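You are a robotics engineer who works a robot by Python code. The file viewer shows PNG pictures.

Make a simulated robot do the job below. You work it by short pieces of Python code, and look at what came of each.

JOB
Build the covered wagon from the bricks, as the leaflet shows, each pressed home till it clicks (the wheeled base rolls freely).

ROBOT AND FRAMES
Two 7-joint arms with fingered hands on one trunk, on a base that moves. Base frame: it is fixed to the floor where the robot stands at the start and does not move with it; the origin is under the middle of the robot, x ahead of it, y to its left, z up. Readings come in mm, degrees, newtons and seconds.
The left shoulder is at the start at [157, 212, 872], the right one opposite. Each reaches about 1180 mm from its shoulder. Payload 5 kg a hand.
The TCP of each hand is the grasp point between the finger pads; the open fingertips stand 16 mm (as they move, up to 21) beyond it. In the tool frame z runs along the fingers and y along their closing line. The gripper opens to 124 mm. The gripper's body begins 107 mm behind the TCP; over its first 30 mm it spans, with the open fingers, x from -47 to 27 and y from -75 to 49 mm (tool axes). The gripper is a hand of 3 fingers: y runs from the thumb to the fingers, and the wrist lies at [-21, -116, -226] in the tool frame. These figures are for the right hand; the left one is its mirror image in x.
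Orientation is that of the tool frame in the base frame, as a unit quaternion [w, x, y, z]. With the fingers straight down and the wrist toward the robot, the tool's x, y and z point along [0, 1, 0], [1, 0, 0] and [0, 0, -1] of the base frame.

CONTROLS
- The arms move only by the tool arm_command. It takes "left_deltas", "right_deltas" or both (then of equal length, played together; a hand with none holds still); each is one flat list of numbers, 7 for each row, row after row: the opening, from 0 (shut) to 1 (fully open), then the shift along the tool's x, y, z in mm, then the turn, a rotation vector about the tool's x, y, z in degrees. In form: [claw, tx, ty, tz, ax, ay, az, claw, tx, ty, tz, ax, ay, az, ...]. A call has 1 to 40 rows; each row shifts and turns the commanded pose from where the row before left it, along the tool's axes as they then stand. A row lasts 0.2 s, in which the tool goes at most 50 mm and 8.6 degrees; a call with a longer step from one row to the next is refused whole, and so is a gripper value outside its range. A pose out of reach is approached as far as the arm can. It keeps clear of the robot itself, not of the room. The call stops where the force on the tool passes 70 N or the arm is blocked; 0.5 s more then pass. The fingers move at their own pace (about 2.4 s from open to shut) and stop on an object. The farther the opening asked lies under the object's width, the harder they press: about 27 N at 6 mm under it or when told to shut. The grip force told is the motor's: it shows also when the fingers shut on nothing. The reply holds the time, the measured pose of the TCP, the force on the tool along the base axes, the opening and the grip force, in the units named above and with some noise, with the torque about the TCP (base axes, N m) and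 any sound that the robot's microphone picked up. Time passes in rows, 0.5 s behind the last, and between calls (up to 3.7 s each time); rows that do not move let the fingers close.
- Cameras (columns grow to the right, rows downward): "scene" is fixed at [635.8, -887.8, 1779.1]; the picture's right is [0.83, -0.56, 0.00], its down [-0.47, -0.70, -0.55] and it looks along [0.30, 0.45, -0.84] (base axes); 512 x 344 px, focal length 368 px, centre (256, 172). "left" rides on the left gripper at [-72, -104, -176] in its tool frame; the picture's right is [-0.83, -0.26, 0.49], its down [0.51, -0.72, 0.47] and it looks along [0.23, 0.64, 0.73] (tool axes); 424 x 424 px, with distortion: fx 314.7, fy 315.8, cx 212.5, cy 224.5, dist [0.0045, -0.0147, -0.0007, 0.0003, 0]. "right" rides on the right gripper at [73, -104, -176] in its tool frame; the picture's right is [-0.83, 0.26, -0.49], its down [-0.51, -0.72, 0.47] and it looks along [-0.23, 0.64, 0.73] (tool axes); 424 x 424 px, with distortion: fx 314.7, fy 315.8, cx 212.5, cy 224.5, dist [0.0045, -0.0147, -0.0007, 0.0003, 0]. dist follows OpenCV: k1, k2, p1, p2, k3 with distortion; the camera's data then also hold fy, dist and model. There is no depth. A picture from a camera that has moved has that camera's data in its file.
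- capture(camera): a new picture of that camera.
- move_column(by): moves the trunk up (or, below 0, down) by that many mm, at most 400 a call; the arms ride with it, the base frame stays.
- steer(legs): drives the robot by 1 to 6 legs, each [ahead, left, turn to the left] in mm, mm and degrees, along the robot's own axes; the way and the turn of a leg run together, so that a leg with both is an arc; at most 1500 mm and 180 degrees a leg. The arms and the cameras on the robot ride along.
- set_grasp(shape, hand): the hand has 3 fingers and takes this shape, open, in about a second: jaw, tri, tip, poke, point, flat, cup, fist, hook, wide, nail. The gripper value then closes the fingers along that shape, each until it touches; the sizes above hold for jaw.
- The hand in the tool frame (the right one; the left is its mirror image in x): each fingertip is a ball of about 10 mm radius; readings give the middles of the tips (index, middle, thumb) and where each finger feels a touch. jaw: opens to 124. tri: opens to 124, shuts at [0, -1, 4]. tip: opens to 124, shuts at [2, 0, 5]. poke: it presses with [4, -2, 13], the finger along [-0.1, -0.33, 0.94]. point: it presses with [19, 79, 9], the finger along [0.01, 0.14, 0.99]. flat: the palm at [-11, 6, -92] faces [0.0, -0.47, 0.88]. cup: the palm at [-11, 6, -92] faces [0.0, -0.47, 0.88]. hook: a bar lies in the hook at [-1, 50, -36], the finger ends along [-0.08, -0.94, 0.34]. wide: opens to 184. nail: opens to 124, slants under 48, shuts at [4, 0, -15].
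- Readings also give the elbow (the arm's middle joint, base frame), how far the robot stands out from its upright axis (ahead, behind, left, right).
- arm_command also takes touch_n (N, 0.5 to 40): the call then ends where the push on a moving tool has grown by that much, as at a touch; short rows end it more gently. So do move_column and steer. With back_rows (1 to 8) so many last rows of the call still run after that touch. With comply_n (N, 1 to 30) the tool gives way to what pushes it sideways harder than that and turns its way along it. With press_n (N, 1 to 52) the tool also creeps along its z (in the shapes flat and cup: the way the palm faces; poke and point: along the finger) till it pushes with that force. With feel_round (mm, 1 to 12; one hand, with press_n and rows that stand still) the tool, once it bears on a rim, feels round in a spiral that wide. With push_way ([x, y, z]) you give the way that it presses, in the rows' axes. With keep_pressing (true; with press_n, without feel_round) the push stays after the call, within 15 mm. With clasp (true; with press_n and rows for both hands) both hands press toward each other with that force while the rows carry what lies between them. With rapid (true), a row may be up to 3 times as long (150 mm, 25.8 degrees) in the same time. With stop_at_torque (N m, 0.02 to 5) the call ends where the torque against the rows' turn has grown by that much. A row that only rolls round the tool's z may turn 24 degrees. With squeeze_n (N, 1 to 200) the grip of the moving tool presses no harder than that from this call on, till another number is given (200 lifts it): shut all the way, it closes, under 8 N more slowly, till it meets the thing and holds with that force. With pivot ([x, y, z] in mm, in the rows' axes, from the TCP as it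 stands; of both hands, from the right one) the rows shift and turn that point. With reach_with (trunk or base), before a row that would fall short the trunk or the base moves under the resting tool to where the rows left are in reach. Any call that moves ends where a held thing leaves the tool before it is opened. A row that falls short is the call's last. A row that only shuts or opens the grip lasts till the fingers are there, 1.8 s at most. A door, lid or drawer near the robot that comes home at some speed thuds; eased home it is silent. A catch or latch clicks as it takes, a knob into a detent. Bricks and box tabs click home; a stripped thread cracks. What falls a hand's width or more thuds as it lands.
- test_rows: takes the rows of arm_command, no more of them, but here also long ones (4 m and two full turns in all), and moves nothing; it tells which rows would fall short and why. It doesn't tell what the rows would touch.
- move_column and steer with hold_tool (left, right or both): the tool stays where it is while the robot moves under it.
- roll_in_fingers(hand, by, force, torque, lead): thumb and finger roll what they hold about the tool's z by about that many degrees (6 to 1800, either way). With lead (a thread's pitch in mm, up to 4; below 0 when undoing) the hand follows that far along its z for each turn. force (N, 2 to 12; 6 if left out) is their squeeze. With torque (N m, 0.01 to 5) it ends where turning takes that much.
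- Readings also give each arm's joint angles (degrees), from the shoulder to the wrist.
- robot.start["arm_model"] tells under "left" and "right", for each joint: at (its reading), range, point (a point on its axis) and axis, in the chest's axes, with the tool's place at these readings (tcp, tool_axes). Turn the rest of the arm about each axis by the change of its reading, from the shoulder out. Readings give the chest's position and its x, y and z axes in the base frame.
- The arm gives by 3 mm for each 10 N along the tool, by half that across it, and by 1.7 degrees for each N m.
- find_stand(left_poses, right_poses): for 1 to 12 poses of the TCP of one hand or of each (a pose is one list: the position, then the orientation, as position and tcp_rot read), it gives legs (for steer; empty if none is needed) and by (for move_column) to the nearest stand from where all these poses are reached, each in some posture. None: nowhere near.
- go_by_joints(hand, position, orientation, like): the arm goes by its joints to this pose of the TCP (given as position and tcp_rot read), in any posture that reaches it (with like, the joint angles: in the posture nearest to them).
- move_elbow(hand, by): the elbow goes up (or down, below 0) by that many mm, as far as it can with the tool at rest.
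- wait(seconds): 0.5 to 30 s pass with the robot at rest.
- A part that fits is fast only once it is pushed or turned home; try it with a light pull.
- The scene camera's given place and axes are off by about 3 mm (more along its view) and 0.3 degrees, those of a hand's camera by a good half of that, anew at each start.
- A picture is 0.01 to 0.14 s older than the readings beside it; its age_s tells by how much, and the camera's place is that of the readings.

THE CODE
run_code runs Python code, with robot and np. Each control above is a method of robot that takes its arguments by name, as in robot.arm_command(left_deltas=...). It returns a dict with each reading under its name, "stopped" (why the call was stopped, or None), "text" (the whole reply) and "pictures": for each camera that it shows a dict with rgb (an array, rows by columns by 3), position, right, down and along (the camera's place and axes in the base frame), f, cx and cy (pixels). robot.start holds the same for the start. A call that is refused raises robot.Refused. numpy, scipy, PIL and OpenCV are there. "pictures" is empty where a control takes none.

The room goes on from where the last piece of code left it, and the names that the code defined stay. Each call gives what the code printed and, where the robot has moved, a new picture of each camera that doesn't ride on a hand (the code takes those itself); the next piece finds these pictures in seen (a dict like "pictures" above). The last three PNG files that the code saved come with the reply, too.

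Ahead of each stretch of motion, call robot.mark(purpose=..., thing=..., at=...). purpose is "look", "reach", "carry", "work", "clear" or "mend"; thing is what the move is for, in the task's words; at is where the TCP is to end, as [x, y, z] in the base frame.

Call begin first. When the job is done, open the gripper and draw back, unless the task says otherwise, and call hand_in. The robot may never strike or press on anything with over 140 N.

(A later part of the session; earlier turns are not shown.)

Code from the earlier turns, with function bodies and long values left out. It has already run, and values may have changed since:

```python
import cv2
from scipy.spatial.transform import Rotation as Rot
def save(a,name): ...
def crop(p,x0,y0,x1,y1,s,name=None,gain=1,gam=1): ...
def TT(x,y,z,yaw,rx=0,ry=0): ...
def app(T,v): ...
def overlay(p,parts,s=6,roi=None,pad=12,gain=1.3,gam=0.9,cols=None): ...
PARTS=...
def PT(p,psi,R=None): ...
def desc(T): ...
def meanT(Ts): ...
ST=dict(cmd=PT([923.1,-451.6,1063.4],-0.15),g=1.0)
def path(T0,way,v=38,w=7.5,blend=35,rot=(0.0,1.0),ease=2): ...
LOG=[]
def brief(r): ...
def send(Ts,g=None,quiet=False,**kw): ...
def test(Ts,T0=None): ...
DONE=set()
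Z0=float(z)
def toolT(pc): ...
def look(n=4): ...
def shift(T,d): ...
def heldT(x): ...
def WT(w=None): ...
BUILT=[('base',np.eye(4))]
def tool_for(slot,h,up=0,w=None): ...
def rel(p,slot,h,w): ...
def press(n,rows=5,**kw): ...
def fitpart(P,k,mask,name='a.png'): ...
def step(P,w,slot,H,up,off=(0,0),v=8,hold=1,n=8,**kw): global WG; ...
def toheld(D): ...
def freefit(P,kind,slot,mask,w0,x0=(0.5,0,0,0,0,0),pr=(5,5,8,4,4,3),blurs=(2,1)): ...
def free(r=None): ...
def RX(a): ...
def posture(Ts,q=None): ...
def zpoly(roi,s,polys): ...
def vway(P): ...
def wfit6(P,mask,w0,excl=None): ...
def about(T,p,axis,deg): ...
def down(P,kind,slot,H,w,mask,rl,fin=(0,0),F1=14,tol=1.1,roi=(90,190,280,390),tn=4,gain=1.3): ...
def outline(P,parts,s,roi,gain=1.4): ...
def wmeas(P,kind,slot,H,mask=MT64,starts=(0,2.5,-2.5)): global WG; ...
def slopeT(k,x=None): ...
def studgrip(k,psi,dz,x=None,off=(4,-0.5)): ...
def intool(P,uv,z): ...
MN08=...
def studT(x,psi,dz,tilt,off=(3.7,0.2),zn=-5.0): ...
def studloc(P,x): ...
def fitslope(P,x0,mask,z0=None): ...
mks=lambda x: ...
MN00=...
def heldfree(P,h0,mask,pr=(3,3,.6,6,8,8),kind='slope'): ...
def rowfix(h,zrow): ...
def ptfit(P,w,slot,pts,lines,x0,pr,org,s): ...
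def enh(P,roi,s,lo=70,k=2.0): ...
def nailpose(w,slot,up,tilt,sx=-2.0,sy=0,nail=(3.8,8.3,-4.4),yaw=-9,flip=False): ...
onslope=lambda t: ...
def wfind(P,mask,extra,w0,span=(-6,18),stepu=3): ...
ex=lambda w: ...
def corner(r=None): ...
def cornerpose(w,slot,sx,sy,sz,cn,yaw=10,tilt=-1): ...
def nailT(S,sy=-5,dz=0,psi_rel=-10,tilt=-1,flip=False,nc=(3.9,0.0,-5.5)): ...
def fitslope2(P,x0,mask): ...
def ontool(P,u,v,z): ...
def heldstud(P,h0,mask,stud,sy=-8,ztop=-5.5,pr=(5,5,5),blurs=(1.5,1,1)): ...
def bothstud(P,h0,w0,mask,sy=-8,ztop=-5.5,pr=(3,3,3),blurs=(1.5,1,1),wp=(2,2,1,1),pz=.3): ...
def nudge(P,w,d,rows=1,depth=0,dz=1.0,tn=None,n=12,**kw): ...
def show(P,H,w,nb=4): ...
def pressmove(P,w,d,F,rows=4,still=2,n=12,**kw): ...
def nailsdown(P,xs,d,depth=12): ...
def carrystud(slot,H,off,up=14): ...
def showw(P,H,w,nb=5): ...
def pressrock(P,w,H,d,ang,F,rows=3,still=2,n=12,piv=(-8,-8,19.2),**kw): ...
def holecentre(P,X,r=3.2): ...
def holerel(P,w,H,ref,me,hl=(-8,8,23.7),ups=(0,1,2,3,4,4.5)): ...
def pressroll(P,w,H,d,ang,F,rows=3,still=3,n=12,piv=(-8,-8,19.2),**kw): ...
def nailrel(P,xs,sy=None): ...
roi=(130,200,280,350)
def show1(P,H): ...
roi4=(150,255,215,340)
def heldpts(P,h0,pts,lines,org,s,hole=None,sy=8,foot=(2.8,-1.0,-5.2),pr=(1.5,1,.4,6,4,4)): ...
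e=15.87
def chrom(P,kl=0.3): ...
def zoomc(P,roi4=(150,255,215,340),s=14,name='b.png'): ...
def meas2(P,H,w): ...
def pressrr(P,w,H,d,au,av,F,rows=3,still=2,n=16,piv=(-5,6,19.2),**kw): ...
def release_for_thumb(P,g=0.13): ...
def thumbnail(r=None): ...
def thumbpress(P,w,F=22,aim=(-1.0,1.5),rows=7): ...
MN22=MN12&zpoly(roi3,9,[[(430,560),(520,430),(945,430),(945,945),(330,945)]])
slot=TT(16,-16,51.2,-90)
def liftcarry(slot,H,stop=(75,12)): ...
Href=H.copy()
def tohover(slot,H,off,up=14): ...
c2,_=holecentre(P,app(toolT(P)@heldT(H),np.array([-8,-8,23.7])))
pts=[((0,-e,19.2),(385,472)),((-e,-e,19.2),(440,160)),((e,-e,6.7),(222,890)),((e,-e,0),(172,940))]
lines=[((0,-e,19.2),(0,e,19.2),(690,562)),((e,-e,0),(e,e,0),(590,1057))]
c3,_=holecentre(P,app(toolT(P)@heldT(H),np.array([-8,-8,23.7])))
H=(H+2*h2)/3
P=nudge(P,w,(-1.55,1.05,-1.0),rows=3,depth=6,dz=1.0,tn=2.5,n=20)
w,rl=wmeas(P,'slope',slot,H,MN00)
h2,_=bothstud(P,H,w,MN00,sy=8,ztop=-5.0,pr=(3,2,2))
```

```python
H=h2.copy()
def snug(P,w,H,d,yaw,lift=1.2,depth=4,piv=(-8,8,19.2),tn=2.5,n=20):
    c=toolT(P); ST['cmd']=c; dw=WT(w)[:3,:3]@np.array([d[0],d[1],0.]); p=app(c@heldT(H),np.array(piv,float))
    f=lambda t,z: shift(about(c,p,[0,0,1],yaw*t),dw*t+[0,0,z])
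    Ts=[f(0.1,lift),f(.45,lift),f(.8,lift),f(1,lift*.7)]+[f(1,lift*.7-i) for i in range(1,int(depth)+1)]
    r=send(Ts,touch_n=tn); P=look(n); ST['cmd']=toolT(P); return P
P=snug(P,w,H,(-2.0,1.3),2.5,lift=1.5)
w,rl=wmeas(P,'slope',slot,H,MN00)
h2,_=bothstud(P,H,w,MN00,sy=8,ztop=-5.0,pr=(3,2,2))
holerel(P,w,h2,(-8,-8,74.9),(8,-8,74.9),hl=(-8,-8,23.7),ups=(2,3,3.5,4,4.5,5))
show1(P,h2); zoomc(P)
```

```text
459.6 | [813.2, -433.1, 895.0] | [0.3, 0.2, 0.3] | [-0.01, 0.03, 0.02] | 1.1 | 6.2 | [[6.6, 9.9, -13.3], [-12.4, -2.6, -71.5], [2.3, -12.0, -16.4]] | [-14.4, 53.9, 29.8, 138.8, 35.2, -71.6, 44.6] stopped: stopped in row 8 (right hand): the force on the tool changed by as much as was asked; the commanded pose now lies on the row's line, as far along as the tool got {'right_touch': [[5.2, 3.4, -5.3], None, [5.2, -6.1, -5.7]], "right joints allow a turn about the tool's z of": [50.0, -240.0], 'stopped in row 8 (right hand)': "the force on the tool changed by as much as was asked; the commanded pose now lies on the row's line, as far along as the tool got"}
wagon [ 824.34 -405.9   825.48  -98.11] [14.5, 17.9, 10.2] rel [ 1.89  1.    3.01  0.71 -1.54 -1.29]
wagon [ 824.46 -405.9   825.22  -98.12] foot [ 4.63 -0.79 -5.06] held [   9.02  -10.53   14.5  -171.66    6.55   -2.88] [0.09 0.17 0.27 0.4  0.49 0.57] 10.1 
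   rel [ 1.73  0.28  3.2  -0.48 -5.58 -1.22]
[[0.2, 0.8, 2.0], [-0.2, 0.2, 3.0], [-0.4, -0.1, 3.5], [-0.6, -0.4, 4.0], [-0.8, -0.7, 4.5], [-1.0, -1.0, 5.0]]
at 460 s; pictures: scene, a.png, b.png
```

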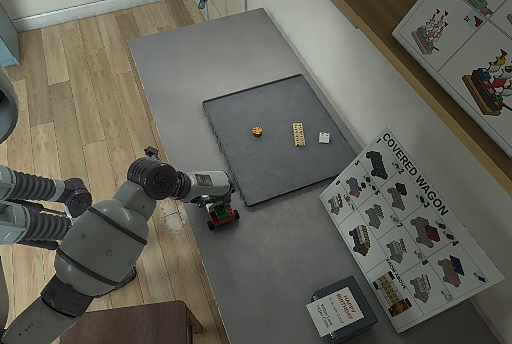

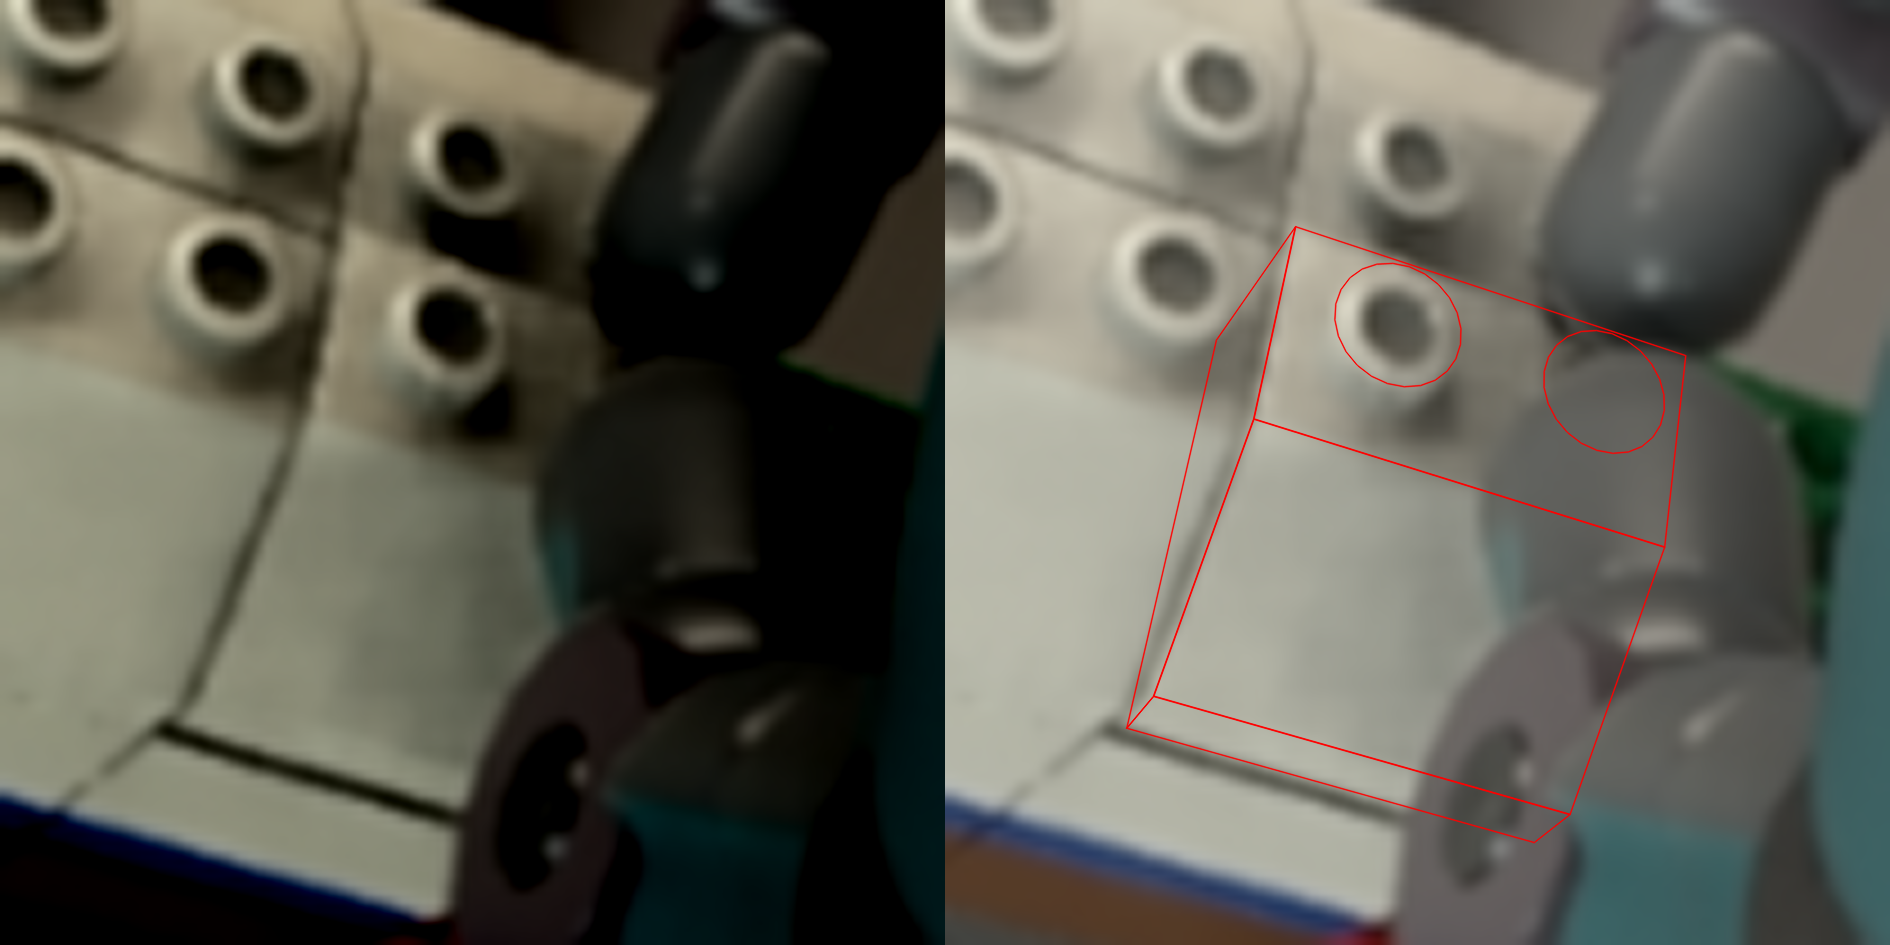

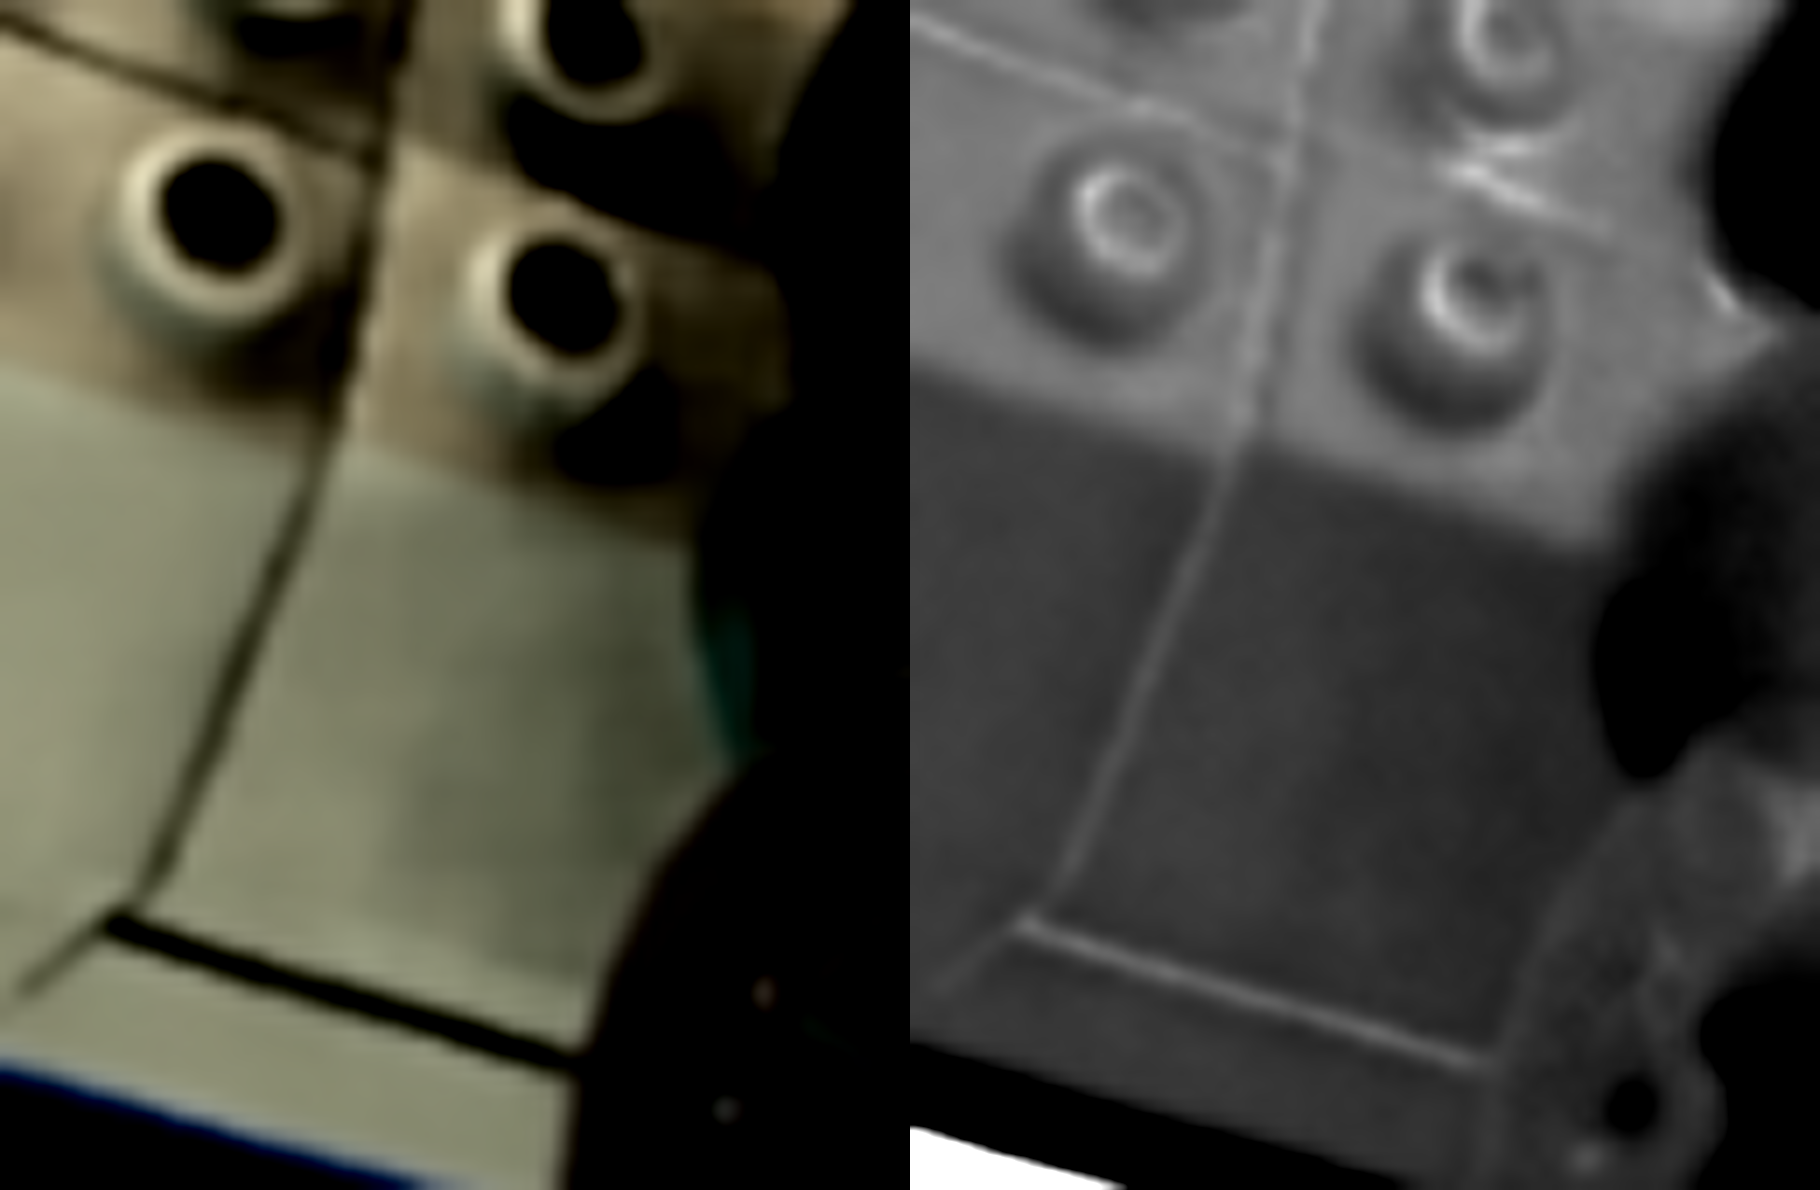

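```python
TN=np.array([3.6,-17.4,-5.2])
def tothumb(P,w,slot,up=3.0,aim=(-0.2,0.8),hover=3.0,tilt=-9,pitch=1.3):
    c=meanT([toolT(P),toolT(P)]); ST['cmd']=c
    RY=np.eye(4); RY[:3,:3]=Rot.from_euler('y',pitch,degrees=True).as_matrix()
    T1=PT([0,0,0],w[3]+80)@RX(tilt)@RY; T1[:3,3]=app(WT(w)@slot,np.array([aim[0],aim[1],19.2+up+hover]))-T1[:3,:3]@TN
    robot.mark(purpose="work",thing="white slope",at=(T1[:3,3]-[0,0,6]).round().tolist())
    up1=shift(c,[0,0,4.5]); M=path(up1,[T1],v=4,w=2.5,ease=1)
    Ts=[c,shift(c,[0,0,2]),up1,shift(up1,[0,0,.5])]+M+[M[-1]]; gs=[.05,.05,.1,.22]+[.22]*(len(M)+1)
    t=test(Ts); assert t.startswith('every row'),t
    r=send(Ts,g=gs); P=look(16); ST['cmd']=toolT(P); print(desc(c),desc(T1),desc(toolT(P)),[l for l in r['text'].split('\n') if 'out of reach' in l]); assert free(); return P
P=tothumb(P,w,slot)
WG=w.copy()
x,mkp=freefit(P,'slope',slot,MN22,w,x0=(3,0,0,0,0,0),pr=(.7,1.5,1.5,.3,.3,.5),blurs=(1.5,1))
w=x[:4]; H=toheld(np.linalg.inv(toolT(P))@mkp(x)[-1][1])
print('thumb nail on slope',onslope(thumbnail()),'index tip',onslope(ST['r']['right_fingertips'][0]))
show1(P,H)
```

```text
462.4 | [821.1, -429.9, 901.6] | [0.8, 0.0, 0.4] | [0.0, -0.01, 0.02] | 27.5 | 0.1 | [[3.2, 23.2, -15.1], [-11.6, -3.9, -57.3], [2.6, -25.3, -16.3]] | [-14.3, 50.5, 28.6, 140.5, 27.8, -67.8, 45.0] stopped: None {"right joints allow a turn about the tool's z of": [50.0, -250.0]}
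[ 813.05 -433.15  894.32  -17.59   -2.3     1.31] [ 822.36 -429.21  899.39  -18.11   -9.      1.3 ] [ 822.94 -430.23  900.9   -17.71   -9.      1.07] []
wagon [ 824.74 -406.08  825.78  -97.98] up,roll,pitch,du,dv,yaw [ 3.15 -0.38 -1.63  0.26 -0.08 -0.21] [0.29 0.64 0.5  0.19 0.16 0.39] 9.9
thumb nail on slope [ 0.6  1.6 26.5] index tip [-38.3   8.8  42.5]
at 462 s; pictures: scene, a.png
```

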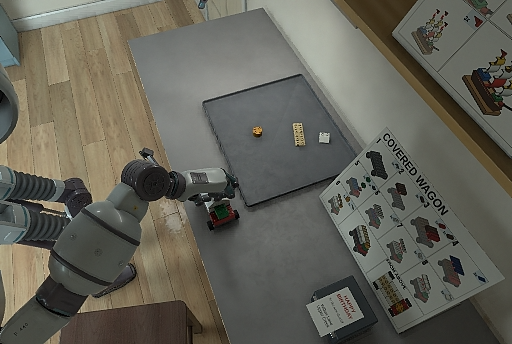

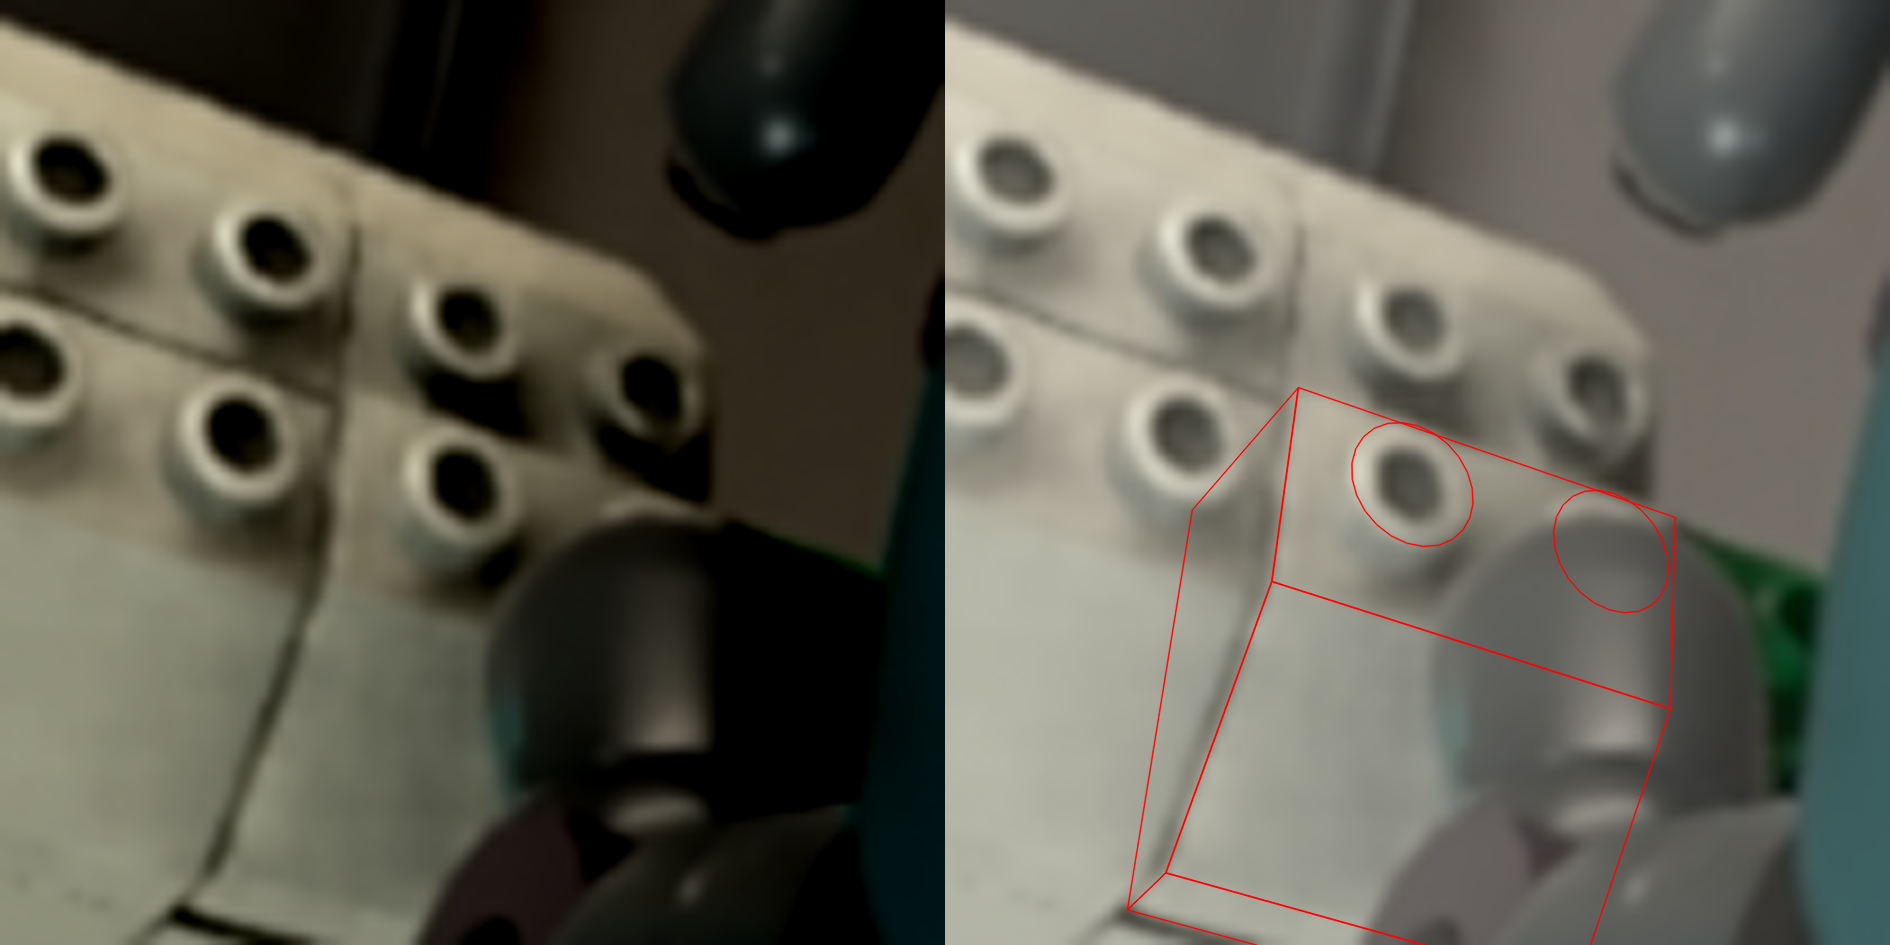

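```python
def thumbdown(P,w,dx,dz,F=22,rows=7):
    c=toolT(P); ST['cmd']=c; d=(WT(w)@slot)[:3,:3]@np.array([dx[0],dx[1],0.])
    r=send([shift(c,d*.6+[0,0,-dz*.3]),shift(c,d+[0,0,-dz])],quiet=True); P=look(4)
    f=lambda t:(np.linalg.inv(WT(w)@slot)@toolT(P)@[*t,1])[:3].round(1)
    print('thumb nail',f(thumbnail()),r['right_contact_force'],r.get('right_touch'))
    r=press(F,rows,push_way=vway(P)); P=look(16); ST['cmd']=toolT(P)
    print('touch on slope',[None if t is None else f(t) for t in r.get('right_touch') or []],'HEARD',r.get('heard')); return P
P=thumbdown(P,w,(-2.5,-0.5),2.0)
show1(P,toheld(np.linalg.inv(toolT(P))@WT(w)@slot))
```

```text
thumb nail [-0.6  2.9 24.4] [0.0, -0.5, 0.6] None
465.1 | [822.3, -427.6, 888.4] | [-7.3, 1.1, 24.8] | [0.07, 0.34, -0.01] | 28.5 | 0.0 | [[3.2, 23.2, -15.1], [-11.6, -3.9, -57.3], [2.4, -23.0, -18.7]] | [-13.9, 49.9, 26.7, 139.5, 26.3, -66.8, 44.8] stopped: None {'left_mean force': [-0.07, 0.08, 0.09], 'right_mean force': [-4.05, 0.51, 13.67], 'right_touch': [None, None, [-2.0, -15.2, -10.0]], "right joints allow a turn about the tool's z of": [60.0, -250.0], 'heard': 'click'}
touch on slope [None, None, array([ 0.7,  6.3, 19. ])] HEARD click
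at 465 s; pictures: scene, a.png
```

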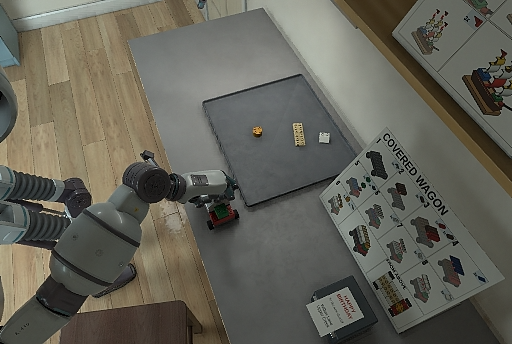

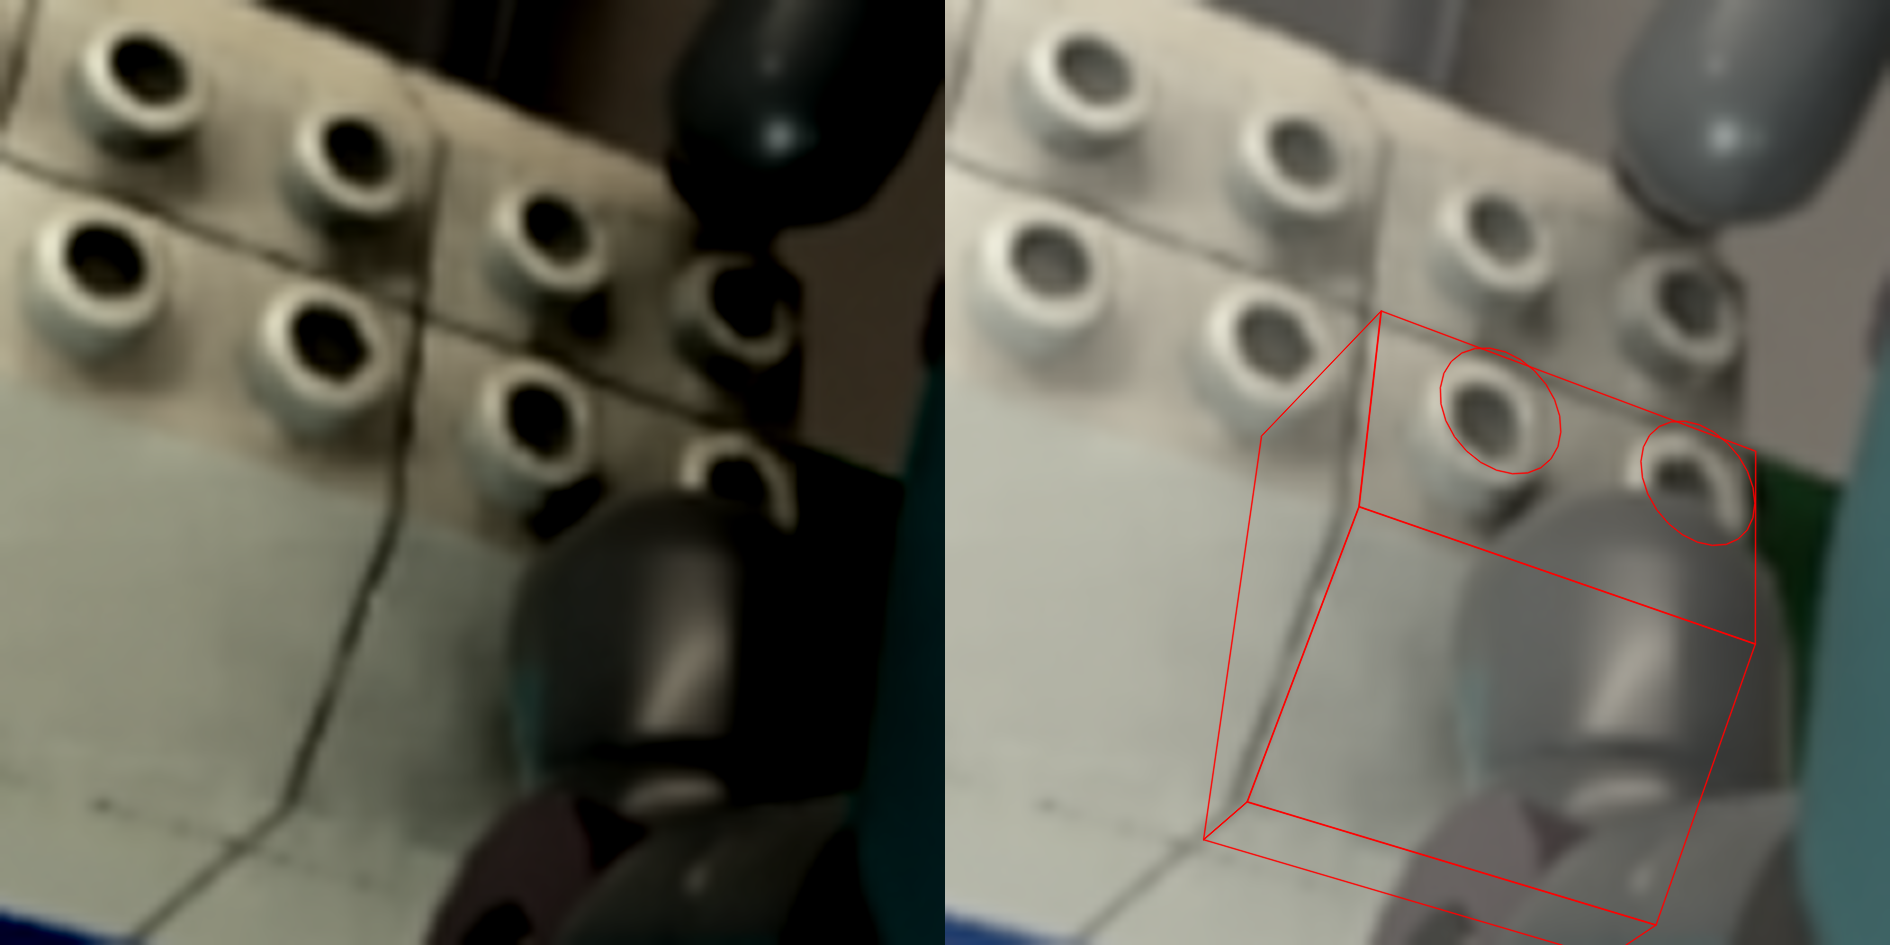

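```python
BUILT.append(('slope',slot)); DONE.add('s3')
w=wfind(P,MN22,None,[824.7,-406.1,825.6,-98.0],span=(-3,3)); WG=w.copy(); print(w.round(2))
def liftoff(P,rise=16):
    F=ST['r']['right_contact_force']; cur=meanT([toolT(P),P['read']]); d=np.array([F[0]*.15,F[1]*.15,F[2]/2.3])
    robot.mark(purpose="clear",thing=ST['thing'],at=(cur[:3,3]+[0,0,rise]).round().tolist())
    ST['cmd']=shift(cur,-d); Ts=[shift(cur,-d*.45),shift(cur,[0,0,2]),shift(cur,[0,0,rise*.6]),shift(cur,[0,0,rise])]
    r=send(Ts,quiet=True); print(r['right_position'],r['right_contact_force'],r.get('right_touch'),r.get('heard'),r['right_joint angles']); assert free(r) and 'out of reach' not in r['text']
k='s2'; v=PARTS[k]; S=TT(v[1],v[2],Z0,v[3])
T1=nailT(S,sy=5,dz=17,flip=True,tilt=-5); print(desc(T1))
for q in [(-21,-116,-226),(73,-104,-176),(-47,-75,-137),(-47,49,-107)]: print(q,app(T1,q).round(0))
liftoff(P,20)
p0=ST['cmd'][:3,3]; p1=T1[:3,3]
robot.mark(purpose="reach",thing="white slope",at=nailT(S,sy=5,flip=True)[:3,3].round().tolist())
Ts=path(ST['cmd'],[[p0[0]+70,p0[1]+15,918],[p1[0]-10,p1[1]+8,872],T1],blend=25,rot=(0.05,0.92))
t=test(Ts); print(t[:100]); assert t.startswith('every row')
r=send(Ts+[Ts[-1]],g=[.22]*3+[.06]*(len(Ts)-2)); P=look(10); print(desc(T1),desc(toolT(P)),r['right_elbow'])
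xs=fitslope2(P,[v[1],v[2],Z0,v[3]],MN08)
save(np.hstack([crop(P,0,0,424,424,2,gain=1.3),cv2.resize(overlay(P,[('slope',TT(*xs))],6,roi=(130,200,280,350),gain=1.3),(848,848))]),'a.png')
```

```text
[(10.1, [824.0, -405.1]), (10.1, [824.0, -405.2]), (15.9, [823.5, -407.1])]
[ 823.97 -405.07  825.8   -98.07]
[1266.77 -384.01  834.97   42.46   -5.     -0.  ]
(-21, -116, -226) [1181. -491. 1050.]
(73, -104, -176) [1130. -410. 1001.]
(-47, -75, -137) [1235. -477.  965.]
(-47, 49, -107) [1328. -392.  946.]
[823.0, -429.2, 910.2] [-0.2, 0.0, 0.6] None None [-13.9, 50.6, 29.6, 141.0, 28.9, -68.9, 44.6]
every row is in reach
right fingertips at the last pose, as now bent (base frame): [[1282.0, -371.0,
470.1 | [1268.8, -388.0, 838.4] | [0.9, -0.4, 0.1] | [0.0, 0.01, -0.01] | 7.0 | 0.0 | [[5.9, 12.6, -14.2], [-12.7, -3.8, -57.0], [2.7, -13.5, -17.3]] | [73.6, 36.4, -28.3, 53.5, 76.3, -65.5, -51.0] stopped: None {"right joints allow a turn about the tool's z of": [170.0, -30.0]}
[1266.77 -384.01  834.97   42.46   -5.     -0.  ] [1268.01 -389.77  837.71   42.4    -5.49    0.08] [742.8, -450.6, 1036.8]
slope [1256.1  -385.88  803.92 -129.84] 6.9 nails [ 3.55  7.68 20.05] by scale [ 3.27  7.81 19.59] 0.3
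at 470 s; pictures: scene, a.png
```

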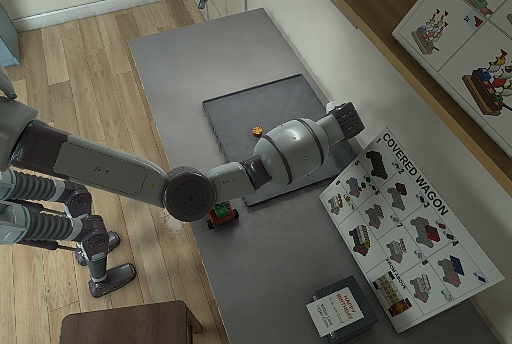

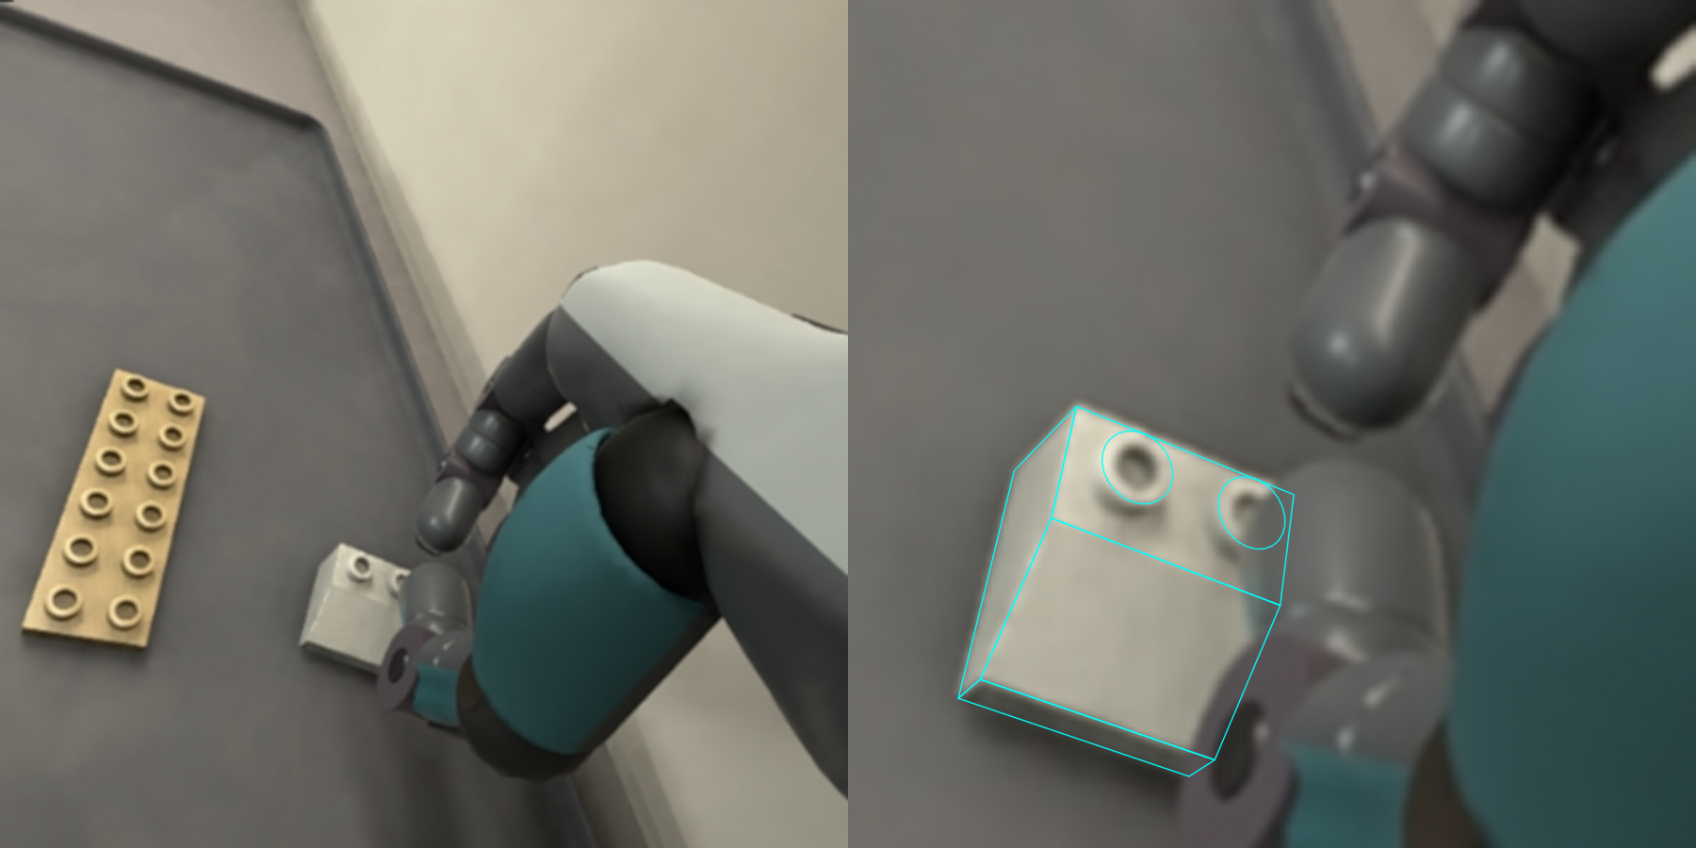

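```python
xt=fitpart(P,'tan',MN08,name=None); PARTS['tan'][1:]=list(xt)
ST['cmd']=toolT(P); T1=nailT(TT(*xs)@TT(0.3,0,0,0),sy=6.5,dz=9.0,tilt=-5.0,flip=True,nc=(3.9,-0.2,-5.5))
Ts=path(ST['cmd'],[T1],v=5,w=3,ease=1); r=send(Ts+[Ts[-1]]); P=look(10)
print(desc(T1),desc(toolT(P)))
xs=fitslope2(P,xs,MN08)
save(np.hstack([crop(P,*roi,6,gain=1.3),overlay(P,[('slope',TT(*xs))],6,roi=roi,gain=1.3)]),'a.png')
```

```text
tan [1197.1 -321.3   59. ] -> [1197.97 -322.27   59.1 ] [0.02 0.02 0.03] 9.0
471.3 | [1270.1, -384.0, 825.8] | [-0.8, 0.6, -0.2] | [0.02, 0.01, -0.01] | 7.0 | 0.0 | [[5.9, 12.6, -14.2], [-12.7, -3.8, -57.0], [2.7, -13.5, -17.3]] | [72.8, 36.0, -28.6, 54.2, 74.5, -63.6, -47.9] stopped: None {"right joints allow a turn about the tool's z of": [160.0, -30.0]}
[1269.06 -386.67  826.66   40.16   -5.     -0.  ] [1268.5  -383.84  826.58   39.98   -4.93    0.04]
slope [1255.07 -384.39  804.64 -129.64] 6.7 nails [-1.04  6.04  8.2 ] by scale [-1.23  6.22  7.8 ] 0.34
at 471 s; pictures: scene, a.png
```

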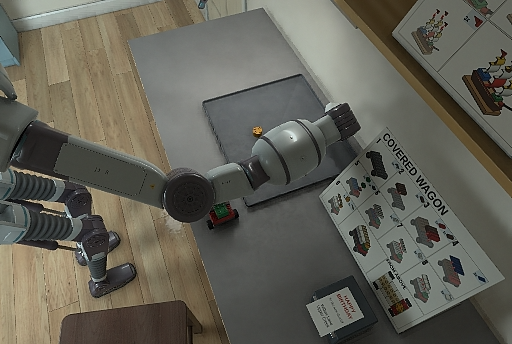

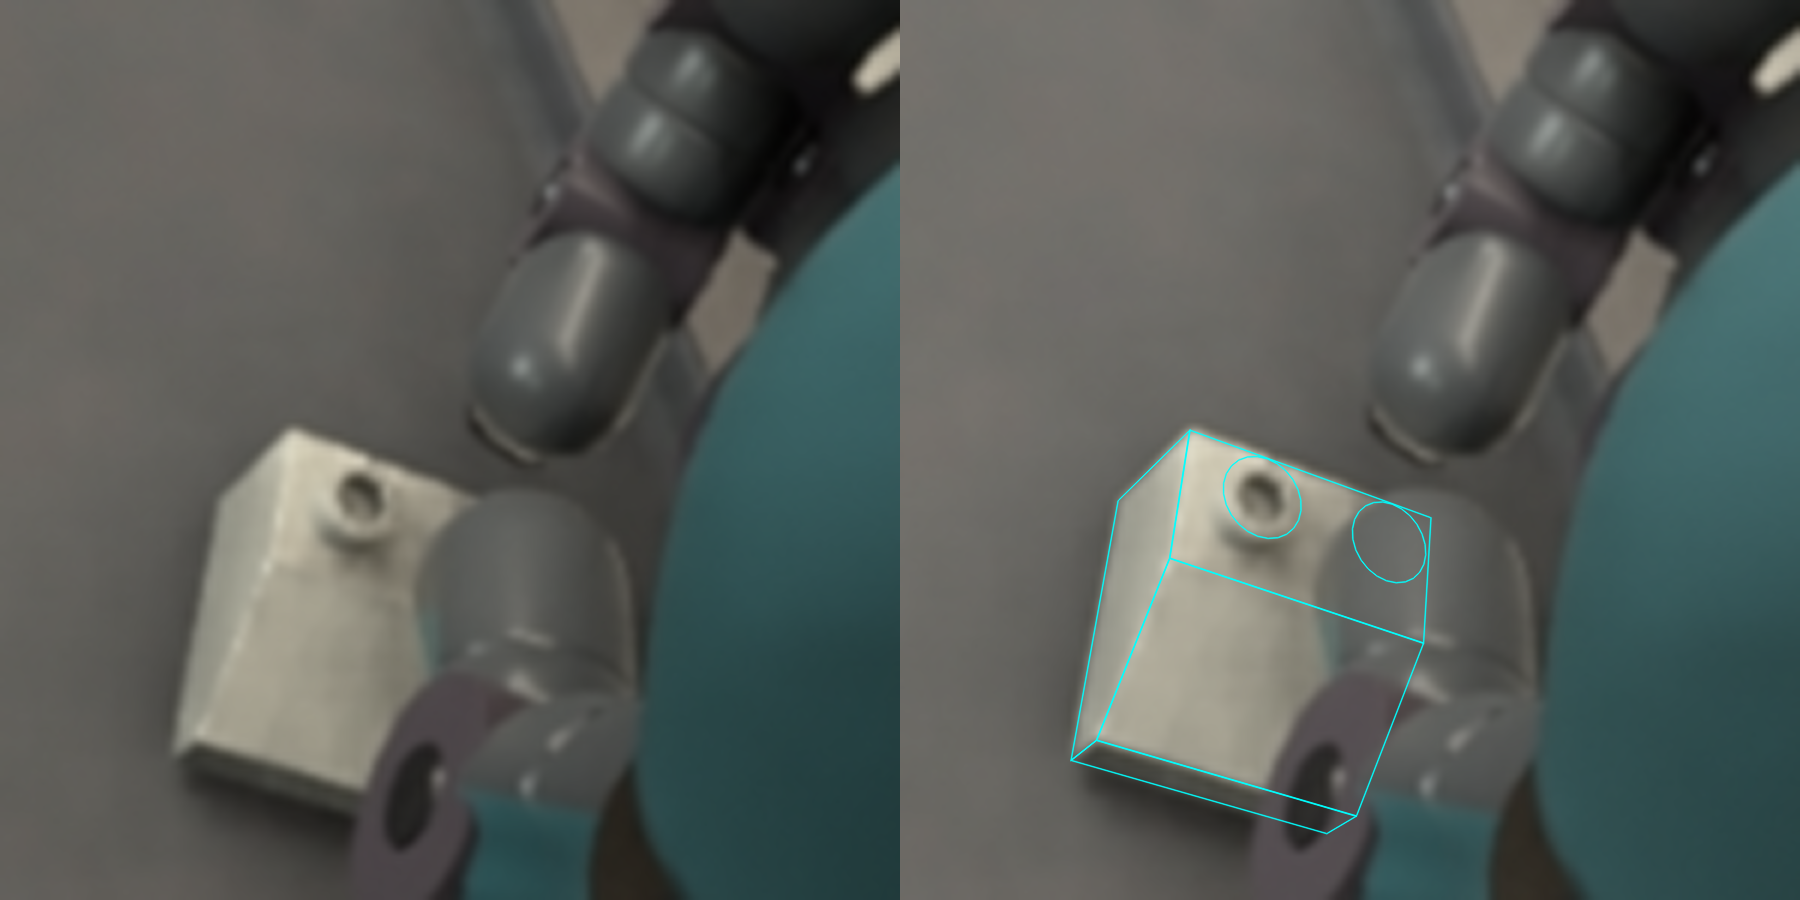

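```python
P=nailsdown(P,xs,(0.8,0.1),12)
xs=fitslope2(P,xs,MN08); q=nailrel(P,xs)
if abs(q[0])<1.6 and 4.3<q[1]<8.5 and q[2]<2.6:
    ST['g']=0; r=press(3,5,squeeze_n=11); P=look(8); xs=fitslope2(P,xs,MN00)
save(np.hstack([crop(P,*roi,6,gain=1.3),overlay(P,[('slope',TT(*xs))],6,roi=roi,gain=1.3)]),'a.png')
```

```text
473.3 | [1269.3, -383.8, 819.2] | [-0.1, 0.6, 1.1] | [-0.02, -0.04, -0.01] | 7.1 | 0.2 | [[5.9, 12.6, -14.2], [-12.7, -3.8, -57.0], [2.2, -14.5, -15.9]] | [72.5, 35.8, -28.5, 53.6, 74.5, -63.2, -48.5] stopped: stopped in row 7 (right hand): the force on the tool changed by as much as was asked; the commanded pose now lies on the row's line, as far along as the tool got {'right_touch': [None, None, [-3.0, -7.1, -6.3]], "right joints allow a turn about the tool's z of": [160.0, -30.0], 'stopped in row 7 (right hand)': "the force on the tool changed by as much as was asked; the commanded pose now lies on the row's line, as far along as the tool got"}
slope [1255.38 -385.44  804.06 -130.13] 7.8 nails [-0.77  5.76  1.02] by scale [-0.3   5.5   1.84] 0.17
475.1 | [1269.2, -384.1, 819.4] | [-0.2, -0.4, 3.8] | [0.02, 0.04, 0.02] | 2.5 | 10.7 | [[6.4, 11.4, -14.1], [-12.4, -4.7, -68.6], [1.6, -12.5, -15.8]] | [72.5, 35.8, -28.5, 53.6, 74.6, -63.3, -48.5] stopped: None {'left_mean force': [0.21, -0.1, 0.02], 'right_mean force': [0.65, -0.44, 2.8], 'right_touch': [[3.9, 5.4, -5.8], None, [1.2, -4.4, -6.7]], "right joints allow a turn about the tool's z of": [160.0, -30.0]}
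slope [1255.71 -384.97  804.07 -129.86] 7.1 nails [0.07 5.9  1.22] by scale [0.04 5.94 1.08] 0.18
at 475 s; pictures: scene, a.png
```

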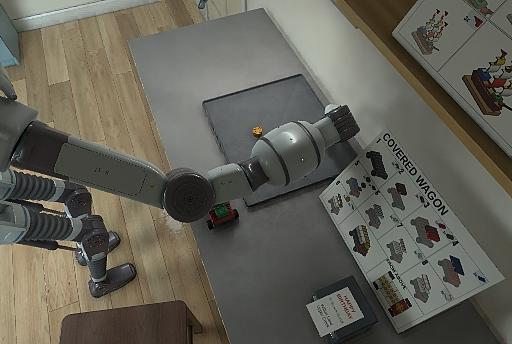

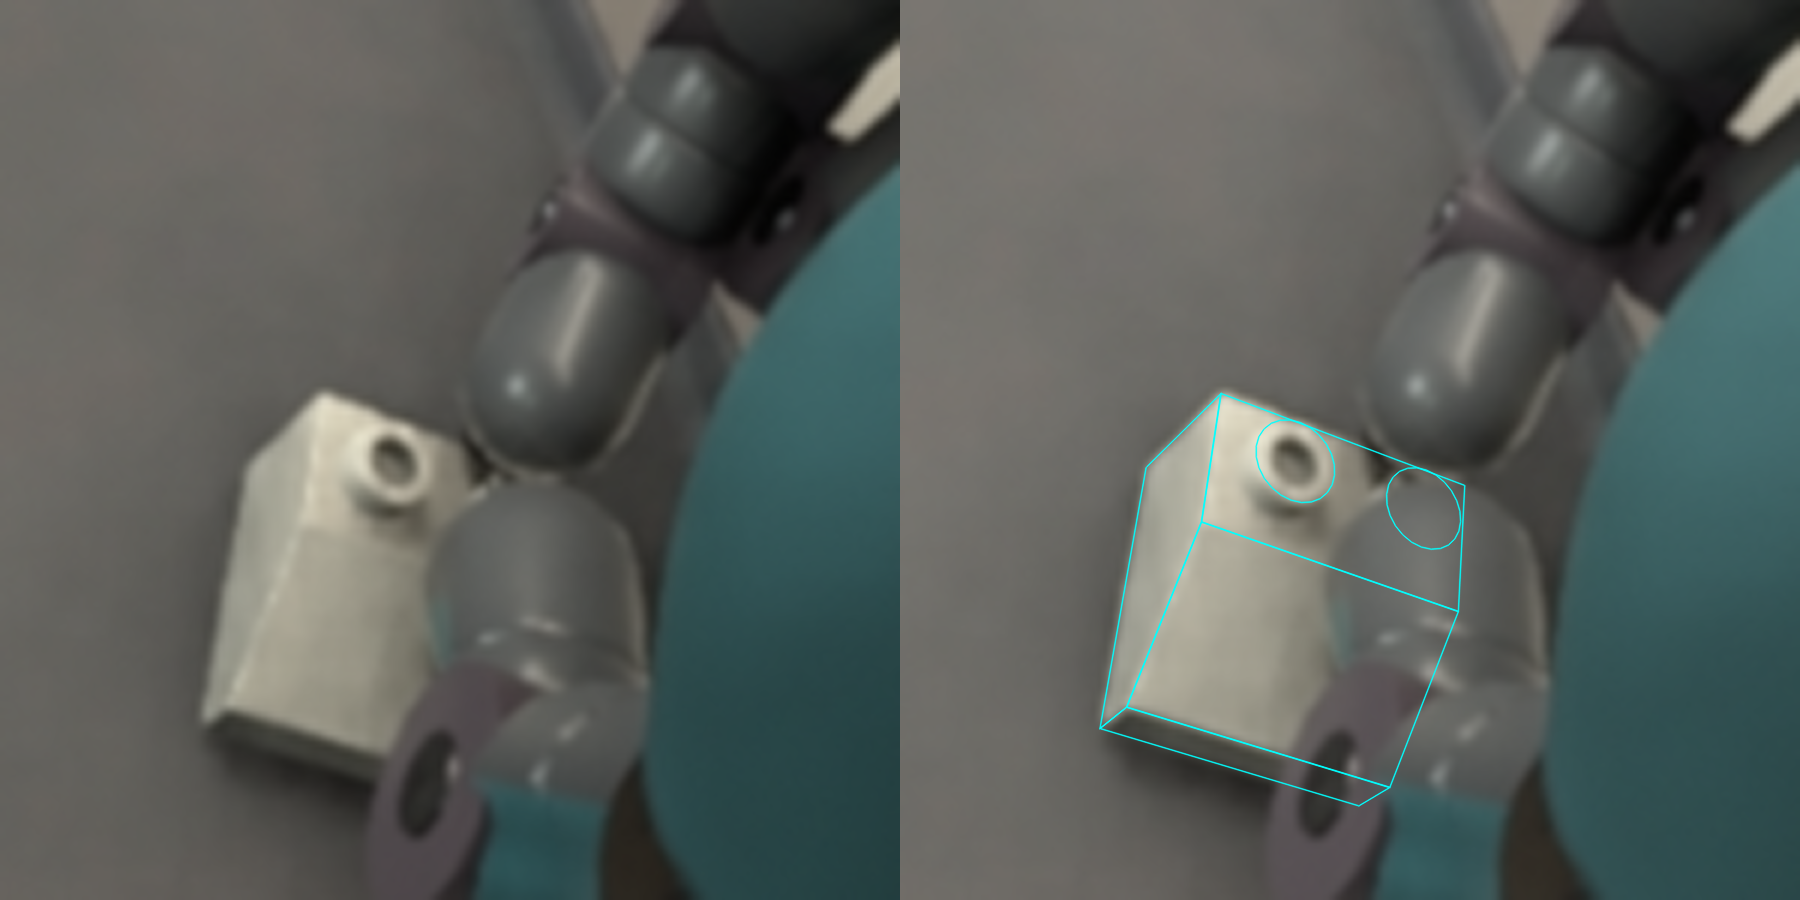

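```python
tc=ST['r']['right_touch']; assert tc[0] is not None and tc[2] is not None
slot=TT(-48,-16,51.2,-90)
H=toheld(np.linalg.inv(toolT(P))@TT(*xs)); print(H.round(2))
robot.mark(purpose="carry",thing="white slope",at=tool_for(slot,H)[:3,3].round().tolist())
ST['cmd']=meanT([toolT(P),P['read']])
Ts=[shift(ST['cmd'],[dx,-dx*.45,z]) for dx,z in ((0,3),(0,9),(-1,17),(-4,28),(-10,41),(-18,52),(-25,59),(-28,62))]
r=send(Ts)
r=robot.steer(legs=[[-70,0,0]]); ST['r']=r; LOG.append(r); brief(r); print(r['robot x, y, heading'])
P=look(12); ST['cmd']=meanT([toolT(P),P['read']])
tc=r['right_touch']; mid=(np.array(tc[0])+np.array(tc[2]))/2
H=heldstud(P,H,MN00,mid[:2],sy=8,ztop=-5.0)
save(np.hstack([crop(P,*roi,6,gain=1.3),overlay(P,[('slope',toolT(P)@heldT(H))],6,roi=roi,gain=1.3)]),'a.png')
```

```text
[   8.29  -10.78   14.09 -169.82   -0.82   -4.89]
476.9 | [1241.3, -372.2, 879.6] | [-0.1, 0.6, -0.7] | [0.0, 0.01, -0.01] | 2.5 | 11.1 | [[6.4, 11.4, -14.1], [-11.6, -3.1, -71.2], [1.6, -12.5, -15.8]] | [70.1, 40.4, -27.5, 66.6, 73.4, -66.8, -39.1] stopped: None {'right_touch': [[2.7, 3.9, -6.2], None, [2.1, -4.7, -7.0]], "right joints allow a turn about the tool's z of": [150.0, -60.0]}
478.6 | [1172.7, -370.8, 878.2] | [-0.2, 1.0, 0.2] | [0.0, 0.01, 0.01] | 2.5 | 11.0 | [[6.4, 11.4, -14.1], [-11.6, -3.1, -71.2], [1.6, -12.5, -15.8]] | [70.1, 40.3, -27.5, 66.5, 73.5, -66.9, -39.2] stopped: None {'right_touch': [[2.7, 3.2, -6.2], None, [2.0, -5.1, -6.7]]}
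[286.4, 27.9, -0.1]
stud foot [ 1.93 -0.09 -4.87] held [   7.88  -10.8    13.75 -169.69    0.68   -4.45] [0.09 0.16 0.24 0.31 0.35 0.58] 9.7
at 479 s; pictures: scene, a.png
```

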